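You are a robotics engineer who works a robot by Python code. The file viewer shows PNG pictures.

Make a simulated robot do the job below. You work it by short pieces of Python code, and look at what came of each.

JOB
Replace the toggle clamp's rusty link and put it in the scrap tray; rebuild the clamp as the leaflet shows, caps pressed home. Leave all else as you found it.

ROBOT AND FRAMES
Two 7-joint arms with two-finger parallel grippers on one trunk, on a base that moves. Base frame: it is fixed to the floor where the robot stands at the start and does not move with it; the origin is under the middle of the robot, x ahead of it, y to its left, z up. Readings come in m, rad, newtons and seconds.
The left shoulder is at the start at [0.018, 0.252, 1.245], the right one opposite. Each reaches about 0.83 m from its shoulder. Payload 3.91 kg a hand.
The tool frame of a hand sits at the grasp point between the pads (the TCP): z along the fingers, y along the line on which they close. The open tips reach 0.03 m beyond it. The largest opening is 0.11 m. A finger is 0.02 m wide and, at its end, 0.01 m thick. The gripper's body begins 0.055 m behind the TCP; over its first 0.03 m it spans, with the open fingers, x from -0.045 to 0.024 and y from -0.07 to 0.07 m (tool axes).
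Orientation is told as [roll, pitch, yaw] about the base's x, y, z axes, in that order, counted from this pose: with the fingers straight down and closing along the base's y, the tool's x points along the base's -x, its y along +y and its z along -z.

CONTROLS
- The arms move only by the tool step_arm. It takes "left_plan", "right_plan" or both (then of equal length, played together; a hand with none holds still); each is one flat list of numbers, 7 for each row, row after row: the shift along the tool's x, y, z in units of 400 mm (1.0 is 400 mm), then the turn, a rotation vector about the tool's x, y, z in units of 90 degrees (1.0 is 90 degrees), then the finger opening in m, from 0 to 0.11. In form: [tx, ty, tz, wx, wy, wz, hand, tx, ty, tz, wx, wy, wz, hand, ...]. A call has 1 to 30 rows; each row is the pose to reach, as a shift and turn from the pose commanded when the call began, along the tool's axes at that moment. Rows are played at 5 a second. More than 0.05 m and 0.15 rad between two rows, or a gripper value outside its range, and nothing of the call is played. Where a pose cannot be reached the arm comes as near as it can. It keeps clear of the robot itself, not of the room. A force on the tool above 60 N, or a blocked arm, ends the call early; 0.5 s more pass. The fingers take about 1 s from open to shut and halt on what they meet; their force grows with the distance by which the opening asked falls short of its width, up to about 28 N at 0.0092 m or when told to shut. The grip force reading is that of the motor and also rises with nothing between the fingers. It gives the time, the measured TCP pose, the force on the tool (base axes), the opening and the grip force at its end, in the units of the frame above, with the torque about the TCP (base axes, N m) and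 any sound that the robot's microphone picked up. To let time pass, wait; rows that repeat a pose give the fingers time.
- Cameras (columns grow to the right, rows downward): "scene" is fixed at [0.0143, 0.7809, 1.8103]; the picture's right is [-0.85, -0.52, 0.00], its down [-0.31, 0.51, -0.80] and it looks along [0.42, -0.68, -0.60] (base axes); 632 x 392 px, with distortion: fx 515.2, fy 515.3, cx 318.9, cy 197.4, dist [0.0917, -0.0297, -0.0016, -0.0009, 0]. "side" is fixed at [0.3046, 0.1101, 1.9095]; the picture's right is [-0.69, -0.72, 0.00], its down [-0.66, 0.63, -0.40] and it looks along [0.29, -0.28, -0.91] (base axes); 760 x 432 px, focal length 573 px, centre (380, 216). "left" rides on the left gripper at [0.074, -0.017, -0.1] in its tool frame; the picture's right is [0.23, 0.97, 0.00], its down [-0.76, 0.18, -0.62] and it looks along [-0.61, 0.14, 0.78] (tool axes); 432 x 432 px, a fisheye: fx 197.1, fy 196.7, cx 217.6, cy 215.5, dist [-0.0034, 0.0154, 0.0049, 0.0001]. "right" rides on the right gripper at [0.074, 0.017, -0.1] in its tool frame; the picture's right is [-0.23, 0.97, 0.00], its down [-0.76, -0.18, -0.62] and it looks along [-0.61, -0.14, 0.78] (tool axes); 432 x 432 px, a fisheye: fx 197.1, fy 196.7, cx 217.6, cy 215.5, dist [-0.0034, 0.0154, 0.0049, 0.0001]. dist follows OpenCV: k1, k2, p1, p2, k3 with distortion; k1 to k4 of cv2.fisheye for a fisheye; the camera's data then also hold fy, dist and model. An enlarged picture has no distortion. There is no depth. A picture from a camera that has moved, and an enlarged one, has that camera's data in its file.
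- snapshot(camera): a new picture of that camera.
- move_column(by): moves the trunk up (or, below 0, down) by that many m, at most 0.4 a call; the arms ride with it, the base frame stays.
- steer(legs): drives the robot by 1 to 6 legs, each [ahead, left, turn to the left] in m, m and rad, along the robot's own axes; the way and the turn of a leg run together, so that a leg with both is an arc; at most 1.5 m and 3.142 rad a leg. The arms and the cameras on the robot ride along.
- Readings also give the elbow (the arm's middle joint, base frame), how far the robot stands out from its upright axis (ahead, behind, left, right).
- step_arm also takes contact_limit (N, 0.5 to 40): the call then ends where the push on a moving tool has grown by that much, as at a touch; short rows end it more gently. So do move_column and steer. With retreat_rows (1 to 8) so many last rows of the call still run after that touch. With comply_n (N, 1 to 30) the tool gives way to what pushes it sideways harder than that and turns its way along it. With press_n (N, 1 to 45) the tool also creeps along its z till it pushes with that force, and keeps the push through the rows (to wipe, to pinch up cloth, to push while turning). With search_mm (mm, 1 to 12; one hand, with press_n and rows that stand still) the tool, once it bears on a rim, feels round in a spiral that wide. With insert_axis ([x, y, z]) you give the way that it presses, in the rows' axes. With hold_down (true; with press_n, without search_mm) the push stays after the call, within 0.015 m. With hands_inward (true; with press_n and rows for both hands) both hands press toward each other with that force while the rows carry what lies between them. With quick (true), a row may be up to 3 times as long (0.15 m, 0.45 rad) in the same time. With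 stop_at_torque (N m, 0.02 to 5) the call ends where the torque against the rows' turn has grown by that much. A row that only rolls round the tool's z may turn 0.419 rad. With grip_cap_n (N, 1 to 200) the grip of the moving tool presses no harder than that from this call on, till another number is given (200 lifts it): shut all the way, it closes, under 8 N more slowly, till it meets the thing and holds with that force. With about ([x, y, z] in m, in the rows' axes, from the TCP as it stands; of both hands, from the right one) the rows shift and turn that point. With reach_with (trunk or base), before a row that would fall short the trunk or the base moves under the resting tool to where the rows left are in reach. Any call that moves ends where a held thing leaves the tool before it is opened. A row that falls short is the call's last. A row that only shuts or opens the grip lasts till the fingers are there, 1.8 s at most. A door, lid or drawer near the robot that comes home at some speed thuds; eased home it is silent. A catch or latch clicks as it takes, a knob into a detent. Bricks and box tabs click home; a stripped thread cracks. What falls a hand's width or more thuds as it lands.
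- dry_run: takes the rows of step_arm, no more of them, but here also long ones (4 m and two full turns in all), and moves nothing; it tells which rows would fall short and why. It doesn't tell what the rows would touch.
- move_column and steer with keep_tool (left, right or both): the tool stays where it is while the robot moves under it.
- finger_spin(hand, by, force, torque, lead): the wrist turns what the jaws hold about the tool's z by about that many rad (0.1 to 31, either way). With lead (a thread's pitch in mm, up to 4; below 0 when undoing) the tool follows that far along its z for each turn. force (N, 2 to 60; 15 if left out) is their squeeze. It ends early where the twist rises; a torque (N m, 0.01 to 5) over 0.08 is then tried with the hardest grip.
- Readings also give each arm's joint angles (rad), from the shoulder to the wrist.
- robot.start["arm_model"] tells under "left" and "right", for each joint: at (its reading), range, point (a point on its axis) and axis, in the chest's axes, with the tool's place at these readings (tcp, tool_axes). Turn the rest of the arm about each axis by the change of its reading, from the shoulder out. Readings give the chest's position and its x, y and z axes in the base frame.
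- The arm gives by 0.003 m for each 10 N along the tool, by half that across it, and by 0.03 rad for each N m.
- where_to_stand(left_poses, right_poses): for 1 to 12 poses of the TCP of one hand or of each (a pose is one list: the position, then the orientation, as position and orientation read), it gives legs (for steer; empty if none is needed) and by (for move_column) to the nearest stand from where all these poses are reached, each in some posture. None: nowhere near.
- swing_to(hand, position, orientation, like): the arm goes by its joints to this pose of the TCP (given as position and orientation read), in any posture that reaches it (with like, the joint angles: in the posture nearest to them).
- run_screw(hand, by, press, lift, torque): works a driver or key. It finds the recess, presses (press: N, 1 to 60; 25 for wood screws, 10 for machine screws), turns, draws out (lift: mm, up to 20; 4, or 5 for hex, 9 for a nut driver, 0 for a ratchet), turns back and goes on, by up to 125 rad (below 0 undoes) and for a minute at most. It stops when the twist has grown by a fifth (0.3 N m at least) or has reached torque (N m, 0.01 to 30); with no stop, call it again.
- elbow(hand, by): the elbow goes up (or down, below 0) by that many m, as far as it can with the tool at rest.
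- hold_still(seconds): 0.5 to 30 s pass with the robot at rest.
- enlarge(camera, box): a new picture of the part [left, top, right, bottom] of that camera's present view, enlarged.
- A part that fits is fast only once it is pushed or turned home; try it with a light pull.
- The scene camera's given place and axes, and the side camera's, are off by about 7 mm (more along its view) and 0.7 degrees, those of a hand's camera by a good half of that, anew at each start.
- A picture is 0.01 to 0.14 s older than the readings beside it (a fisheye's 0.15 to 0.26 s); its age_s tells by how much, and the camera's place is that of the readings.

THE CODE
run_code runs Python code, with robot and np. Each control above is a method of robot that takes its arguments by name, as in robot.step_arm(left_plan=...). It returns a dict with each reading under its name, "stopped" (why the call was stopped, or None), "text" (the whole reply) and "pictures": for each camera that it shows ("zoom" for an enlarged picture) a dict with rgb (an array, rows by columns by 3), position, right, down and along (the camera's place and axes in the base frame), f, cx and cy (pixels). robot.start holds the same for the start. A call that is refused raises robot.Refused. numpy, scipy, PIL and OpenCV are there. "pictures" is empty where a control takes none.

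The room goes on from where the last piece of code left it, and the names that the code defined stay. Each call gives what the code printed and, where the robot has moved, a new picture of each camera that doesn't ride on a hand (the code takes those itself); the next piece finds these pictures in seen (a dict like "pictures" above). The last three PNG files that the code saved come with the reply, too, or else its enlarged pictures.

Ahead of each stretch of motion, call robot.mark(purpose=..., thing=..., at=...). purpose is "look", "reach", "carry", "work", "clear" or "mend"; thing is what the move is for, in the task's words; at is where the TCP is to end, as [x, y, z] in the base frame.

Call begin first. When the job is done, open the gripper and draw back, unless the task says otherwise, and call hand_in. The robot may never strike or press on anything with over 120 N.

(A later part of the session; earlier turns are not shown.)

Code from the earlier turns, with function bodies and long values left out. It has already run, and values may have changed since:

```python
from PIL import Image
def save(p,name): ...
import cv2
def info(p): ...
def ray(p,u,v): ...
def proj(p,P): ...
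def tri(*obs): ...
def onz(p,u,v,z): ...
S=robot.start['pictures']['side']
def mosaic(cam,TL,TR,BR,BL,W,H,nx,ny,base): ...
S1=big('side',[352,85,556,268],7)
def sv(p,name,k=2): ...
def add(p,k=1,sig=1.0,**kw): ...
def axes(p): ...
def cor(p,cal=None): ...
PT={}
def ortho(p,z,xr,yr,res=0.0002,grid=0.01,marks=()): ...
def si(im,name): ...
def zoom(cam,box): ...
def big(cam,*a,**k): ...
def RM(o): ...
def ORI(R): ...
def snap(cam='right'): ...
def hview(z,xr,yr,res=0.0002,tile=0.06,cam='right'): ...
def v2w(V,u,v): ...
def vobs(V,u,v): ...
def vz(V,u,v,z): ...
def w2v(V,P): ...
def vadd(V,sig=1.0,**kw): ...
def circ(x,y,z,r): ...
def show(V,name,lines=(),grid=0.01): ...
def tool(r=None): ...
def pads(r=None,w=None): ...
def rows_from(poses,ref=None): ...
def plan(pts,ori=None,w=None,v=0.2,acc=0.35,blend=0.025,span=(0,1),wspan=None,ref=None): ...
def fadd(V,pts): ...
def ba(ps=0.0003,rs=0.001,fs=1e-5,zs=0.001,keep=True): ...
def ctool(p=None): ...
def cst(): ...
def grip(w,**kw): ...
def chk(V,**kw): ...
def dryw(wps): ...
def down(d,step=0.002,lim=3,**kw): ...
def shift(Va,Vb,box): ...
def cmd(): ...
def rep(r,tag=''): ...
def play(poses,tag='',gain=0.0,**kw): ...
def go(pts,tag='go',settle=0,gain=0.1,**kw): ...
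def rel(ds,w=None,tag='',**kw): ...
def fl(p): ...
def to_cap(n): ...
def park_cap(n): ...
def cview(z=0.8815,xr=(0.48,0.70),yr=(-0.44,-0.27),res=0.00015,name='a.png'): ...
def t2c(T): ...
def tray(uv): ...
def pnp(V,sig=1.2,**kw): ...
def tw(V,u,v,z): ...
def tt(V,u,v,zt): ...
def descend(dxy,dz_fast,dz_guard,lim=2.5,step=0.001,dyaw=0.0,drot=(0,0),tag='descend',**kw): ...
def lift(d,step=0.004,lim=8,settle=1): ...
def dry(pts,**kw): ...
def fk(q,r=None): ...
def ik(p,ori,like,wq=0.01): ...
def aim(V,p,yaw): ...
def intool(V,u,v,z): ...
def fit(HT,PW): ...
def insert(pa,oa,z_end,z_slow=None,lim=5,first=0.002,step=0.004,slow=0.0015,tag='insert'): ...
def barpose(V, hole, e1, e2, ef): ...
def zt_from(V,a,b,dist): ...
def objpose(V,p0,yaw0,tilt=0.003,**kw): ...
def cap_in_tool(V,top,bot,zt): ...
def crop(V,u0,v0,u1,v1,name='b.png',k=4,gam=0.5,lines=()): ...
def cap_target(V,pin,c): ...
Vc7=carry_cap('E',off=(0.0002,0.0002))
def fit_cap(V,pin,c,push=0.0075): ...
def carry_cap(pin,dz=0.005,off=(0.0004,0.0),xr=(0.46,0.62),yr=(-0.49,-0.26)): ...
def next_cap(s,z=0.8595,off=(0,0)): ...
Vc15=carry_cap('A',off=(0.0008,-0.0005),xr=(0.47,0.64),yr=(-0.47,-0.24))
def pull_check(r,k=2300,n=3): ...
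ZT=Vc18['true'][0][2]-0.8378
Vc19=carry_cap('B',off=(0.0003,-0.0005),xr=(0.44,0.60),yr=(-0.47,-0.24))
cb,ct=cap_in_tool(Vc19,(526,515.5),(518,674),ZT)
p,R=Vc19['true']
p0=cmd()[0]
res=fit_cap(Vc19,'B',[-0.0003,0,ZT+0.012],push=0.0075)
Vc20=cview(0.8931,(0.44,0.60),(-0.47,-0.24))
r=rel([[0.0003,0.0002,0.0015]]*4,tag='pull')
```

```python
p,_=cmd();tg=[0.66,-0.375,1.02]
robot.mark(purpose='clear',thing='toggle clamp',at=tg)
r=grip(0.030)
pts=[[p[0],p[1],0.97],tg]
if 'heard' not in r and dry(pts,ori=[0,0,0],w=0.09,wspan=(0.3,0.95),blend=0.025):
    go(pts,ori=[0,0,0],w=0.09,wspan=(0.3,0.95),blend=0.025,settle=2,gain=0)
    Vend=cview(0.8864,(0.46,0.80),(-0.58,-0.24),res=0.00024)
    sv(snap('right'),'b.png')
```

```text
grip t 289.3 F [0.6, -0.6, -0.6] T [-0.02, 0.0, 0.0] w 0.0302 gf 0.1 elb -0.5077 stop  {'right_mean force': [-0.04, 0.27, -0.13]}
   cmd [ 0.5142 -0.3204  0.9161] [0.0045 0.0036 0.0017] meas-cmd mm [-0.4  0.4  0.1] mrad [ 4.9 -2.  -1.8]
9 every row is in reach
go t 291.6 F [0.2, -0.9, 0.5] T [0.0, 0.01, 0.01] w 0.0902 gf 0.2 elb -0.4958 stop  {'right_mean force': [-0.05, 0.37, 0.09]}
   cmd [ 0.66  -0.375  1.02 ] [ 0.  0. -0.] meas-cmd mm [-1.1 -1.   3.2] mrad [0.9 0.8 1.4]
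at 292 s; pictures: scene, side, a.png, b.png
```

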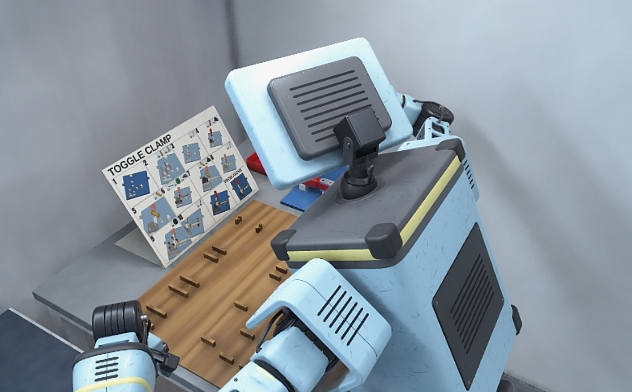

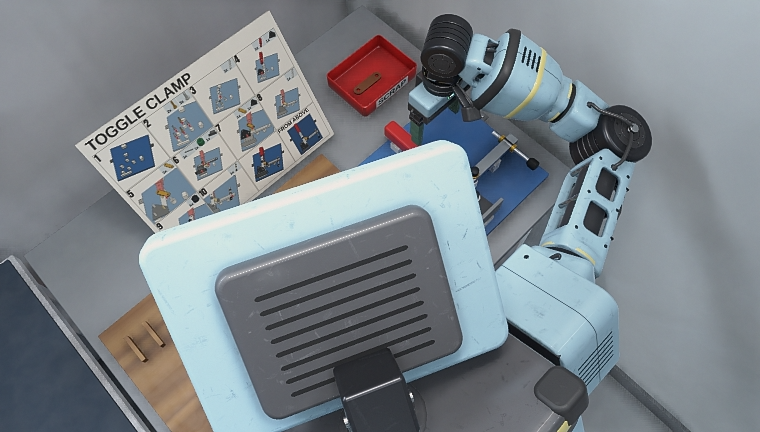

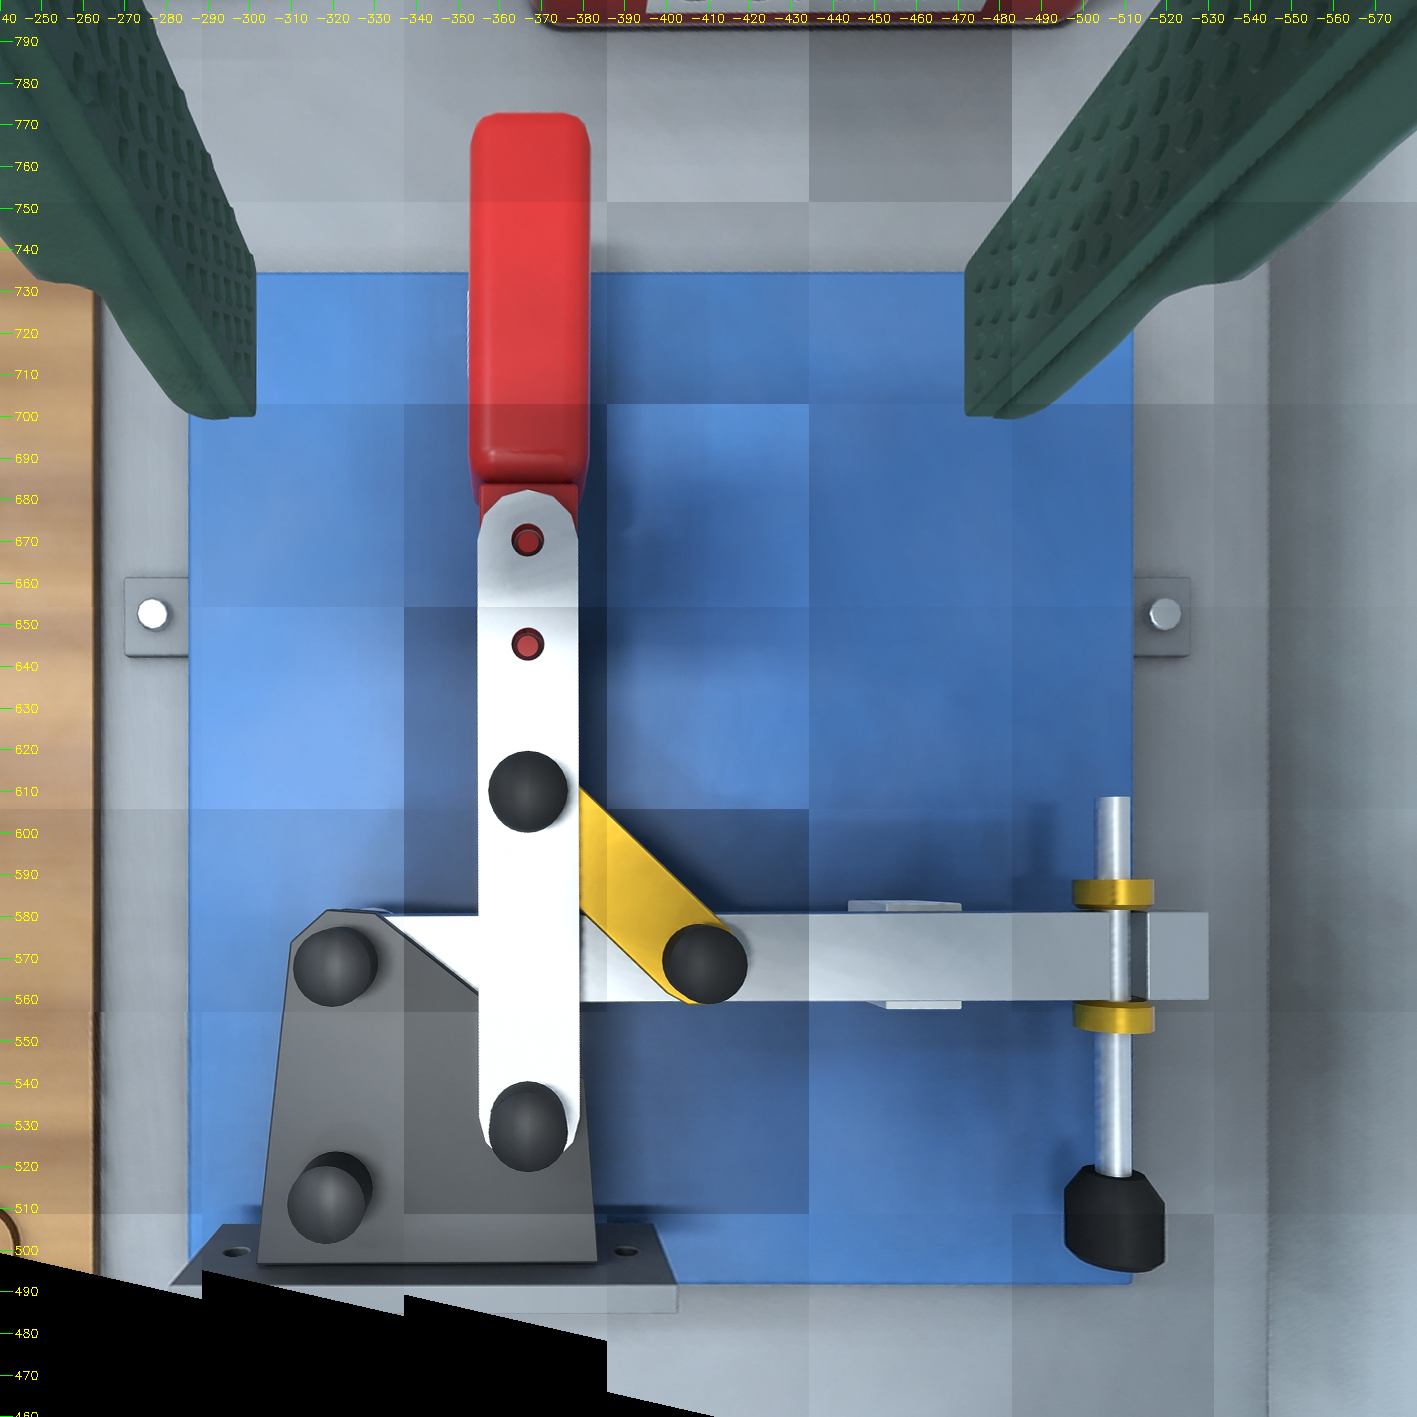

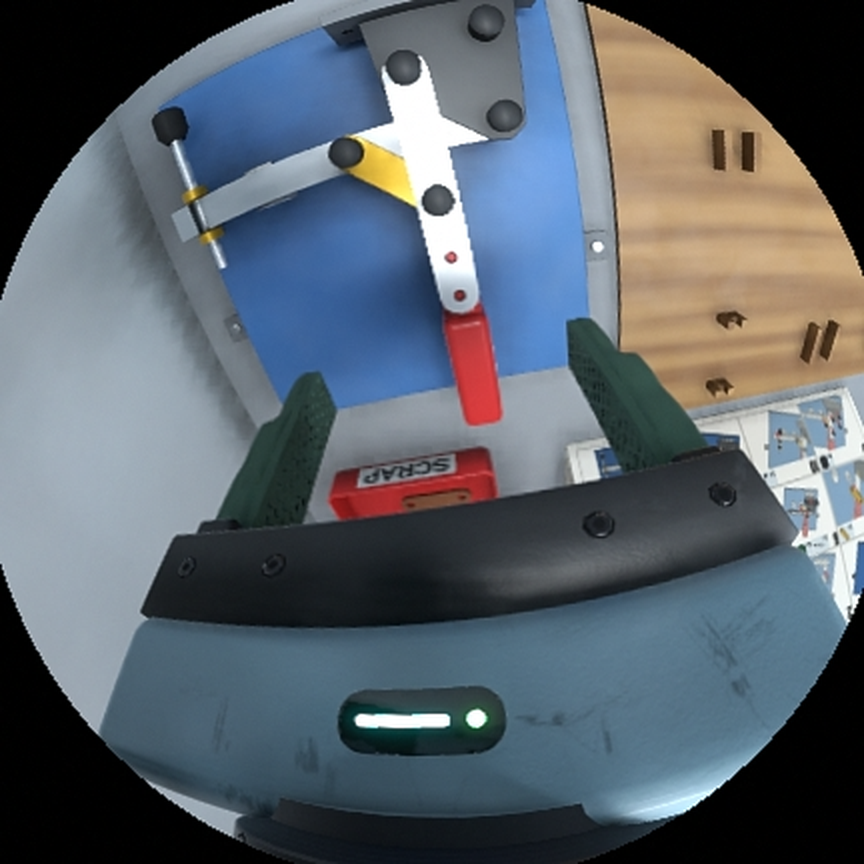

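```python
pnp(Vend,bL=(152,613),bR=(1165.5,614),f1=(678,1286),f2=(678,1313),f3=(170,1285),pNR=(1133,1284),q3=(961,1008.5),q4=(887,1008.5),t1=(527.5,540),t2=(528,644))
def wray(V,u,v):
    p,R=V['true'];o,d=tray(vobs(V,u,v));d=R@d;return p+R@o,d/np.linalg.norm(d)
def tri2(*obs):
    A=np.zeros((3,3));b=np.zeros(3)
    for V,u,v in obs:
        o,d=wray(V,u,v);M=np.eye(3)-np.outer(d,d);A+=M;b+=M@o
    return np.linalg.solve(A,b)
pnp(Vc20,q3=(1374.5,443),q4=(1268,444),f1=(1066.5,709.5),f2=(1066.5,753),f3=(282.5,712),f4=(282.5,754.5),fh1=(923,794),fh2=(362.5,795),pNR=(1505,921),pNL=(271,921),wNR=(145,1013))
print('A',tri2((Vend,331.5,968),(Vc19,528,291.5)),PT['cA'])
print('B',tri2((Vend,326,1205),(Vc20,534,564)),PT['cB'])
print('C',tri2((Vend,528,1132),(Vc19,816.5,490),(Vc15,815.5,742.5)),PT['cC'])
print('D',tri2((Vend,528,790.5),(Vc7,654,660.5)),PT['cD'])
print('E',tri2((Vend,709,965),(Vc19,1053.5,287),(Vc15,1054.5,525)),PT['cE'])
for k in ('S','S1','S2','S3','SB','St','V1','V2','V3'):
    x=globals()[k]
    print(k,type(x),{kk:(np.shape(vv) if kk=='rgb' else vv) for kk,vv in x.items() if kk in('rgb','f','cx','cy','cam','z','xr','yr')} if isinstance(x,dict) else '')
z1=zoom('side',[200,90,340,210]);sv(z1,'a.png',2)
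```

```text
true [ 0.6585 -0.3758  1.0225] [ 0.0006 -0.0002  0.0016] true-meas [-0.4  0.4 -0.9 -0.3 -1.   0.2] true-cmd [-1.5 -0.8  2.5] [ 0.6 -0.2  1.6] res {'bL': 1.2, 'bR': 1.6, 'f1': 1.1, 'f2': 1.4, 'f3': 1.2, 'pNR': 0.7, 'q3': 0.2, 'q4': 0.9, 't1': 1.2, 't2': 1.2}
true [ 0.5135 -0.3201  0.9151] [ 0.0041  0.0001 -0.0014] true-meas [-0.9  0.  -1.3 -2.9 -1.9 -2.2] true-cmd [-0.3  0.5  0.6] [-0.5 -3.5 -3.1] res {'q3': 0.3, 'q4': 0.3, 'f1': 0.9, 'f2': 0.4, 'f3': 1.4, 'f4': 1.3, 'fh1': 1.1, 'fh2': 1.7, 'pNR': 1.0, 'pNL': 1.7, 'wNR': 2.5}
A [ 0.5682 -0.3209  0.8939] [ 0.5689 -0.3216  0.8931]
B [ 0.5134 -0.3198  0.8939] [ 0.5142 -0.3198  0.8923]
C [ 0.5315 -0.3663  0.8989] [ 0.5317 -0.3666  0.8985]
D [ 0.6088 -0.3662  0.8992] [ 0.6086 -0.3663  0.8989]
E [ 0.5689 -0.4082  0.8939] [ 0.5688 -0.4086  0.8935]
S <class 'dict'> {'f': 573.0, 'cx': 380.0, 'cy': 216.0, 'rgb': (432, 760, 3), 'cam': 'side'}
S1 <class 'dict'> {'f': 4011.0, 'cx': np.float64(195.8276081105007), 'cy': np.float64(916.8771045401209), 'rgb': (1281, 1428, 3), 'cam': 'side'}
S2 <class 'dict'> {'f': 3438.0, 'cx': np.float64(959.8601928141547), 'cy': np.float64(425.93745786575744), 'rgb': (1440, 1500, 3), 'cam': 'side'}
S3 <class 'dict'> {'f': 2865.0, 'cx': np.float64(1449.905729146582), 'cy': np.float64(-45.02202080079735), 'rgb': (1035, 1250, 3), 'cam': 'side'}
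SB <class 'dict'> {'f': 1719.0, 'cx': np.float64(869.9441860602586), 'cy': np.float64(587.9708143261037), 'rgb': (1236, 1140, 3), 'cam': 'side'}
St <class 'dict'> {'f': 3438.0, 'cx': np.float64(371.89311957570146), 'cy': np.float64(1145.8949848198645), 'rgb': (582, 624, 3), 'cam': 'side'}
V1 <class 'dict'> {'rgb': (1100, 1550, 3), 'z': 0.8866, 'xr': (0.45, 0.67), 'yr': (-0.55, -0.24)}
V2 <class 'dict'> {'rgb': (1333, 1133, 3), 'z': 0.846, 'xr': (0.44, 0.84), 'yr': (-0.26, 0.08)}
V3 <class 'dict'> {'rgb': (1100, 1550, 3), 'z': 0.8866, 'xr': (0.45, 0.67), 'yr': (-0.55, -0.24)}
at 292 s; pictures: a.png
```

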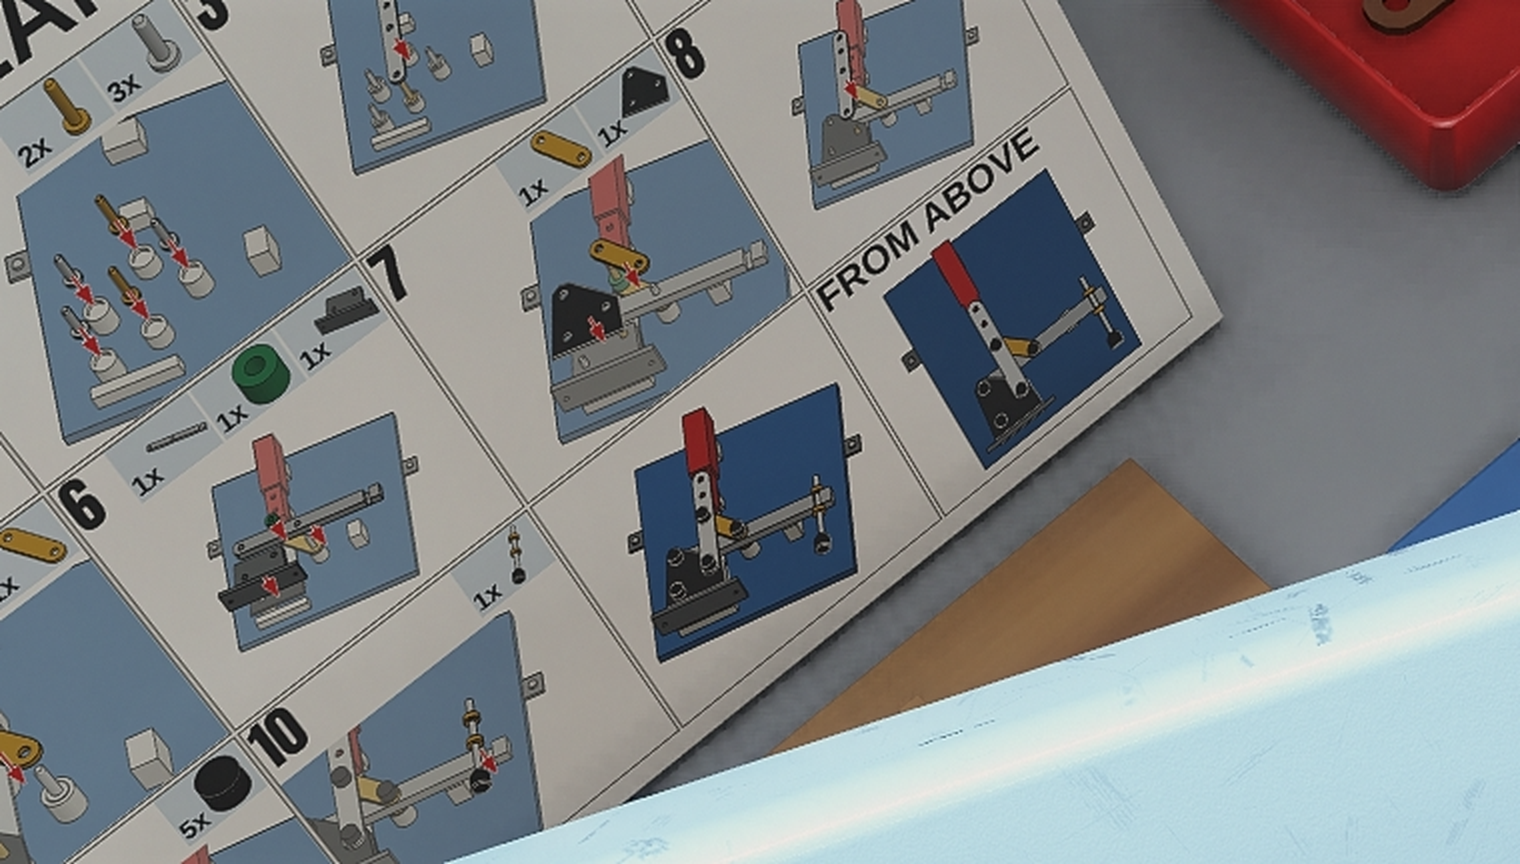

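```python
def warp_to(src,dst):
    H,W=np.asarray(dst['rgb']).shape[:2];U,Vv=np.meshgrid(np.arange(W)+.5,np.arange(H)+.5)
    d=((U-dst['cx'])/dst['f'])[...,None]*np.array(dst['right'])+((Vv-dst['cy'])/dst['f'])[...,None]*np.array(dst['down'])+np.array(dst['along'])
    zc=d@np.array(src['along']);u=d@np.array(src['right'])/zc*src['f']+src['cx'];v=d@np.array(src['down'])/zc*src['f']+src['cy']
    return cv2.remap(np.asarray(src['rgb']).astype(np.uint8),(u-.5).astype(np.float32),(v-.5).astype(np.float32),cv2.INTER_CUBIC)
z2=zoom('side',[455,120,560,185]);z3=zoom('side',[310,25,450,125])
im=np.vstack([np.hstack([warp_to(S1,z2),np.asarray(z2['rgb']).astype(np.uint8)]),np.hstack([warp_to(S,z3),np.asarray(z3['rgb']).astype(np.uint8)])])
Image.fromarray(im).save('a.png')
```

```text
at 292 s; pictures: a.png
```

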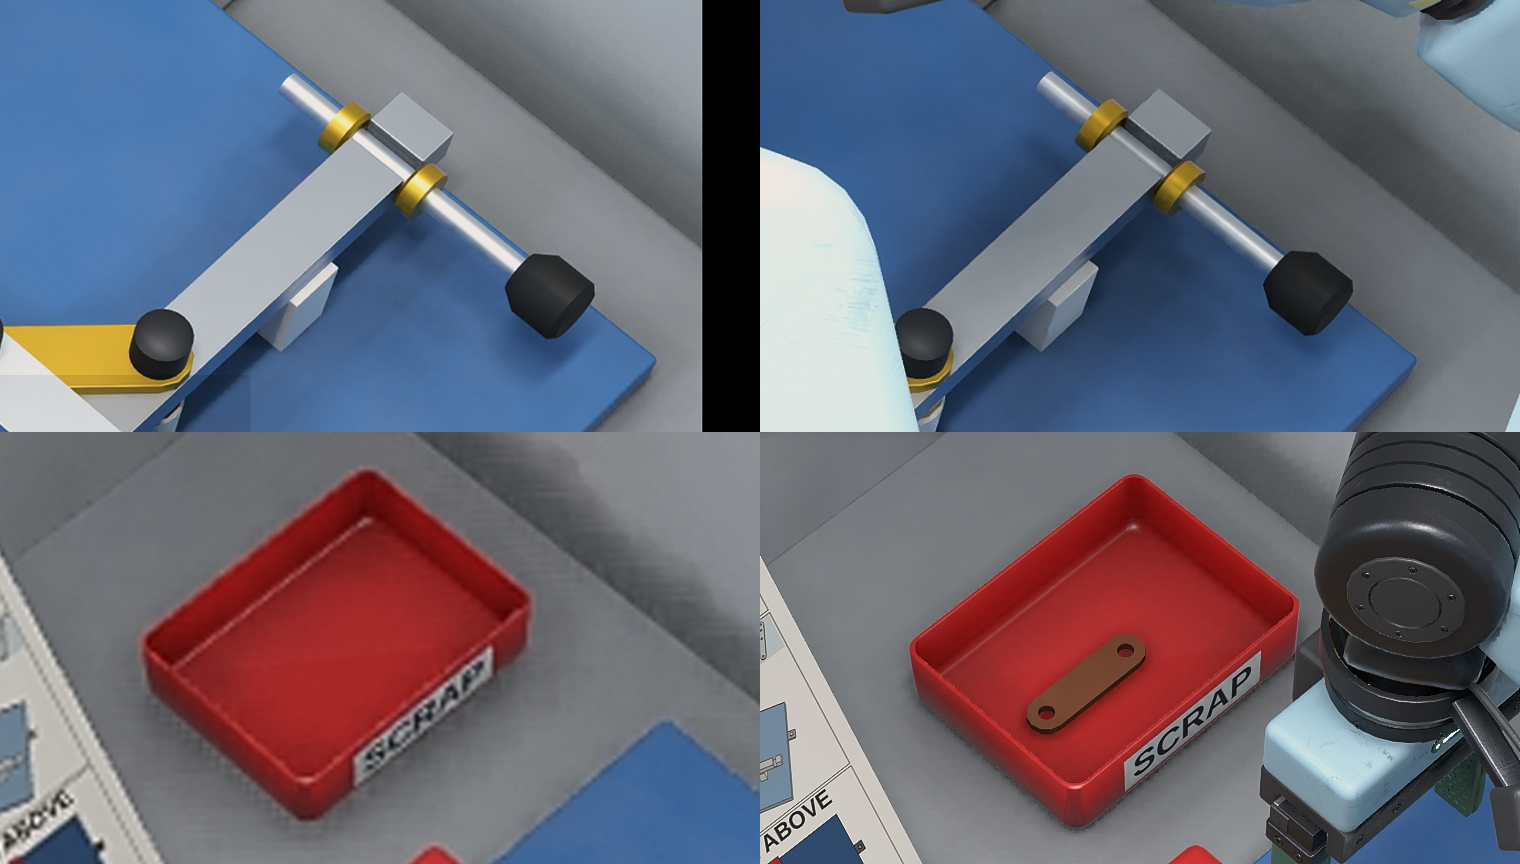

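Request:
hand_in()

```text
Handed in.
```

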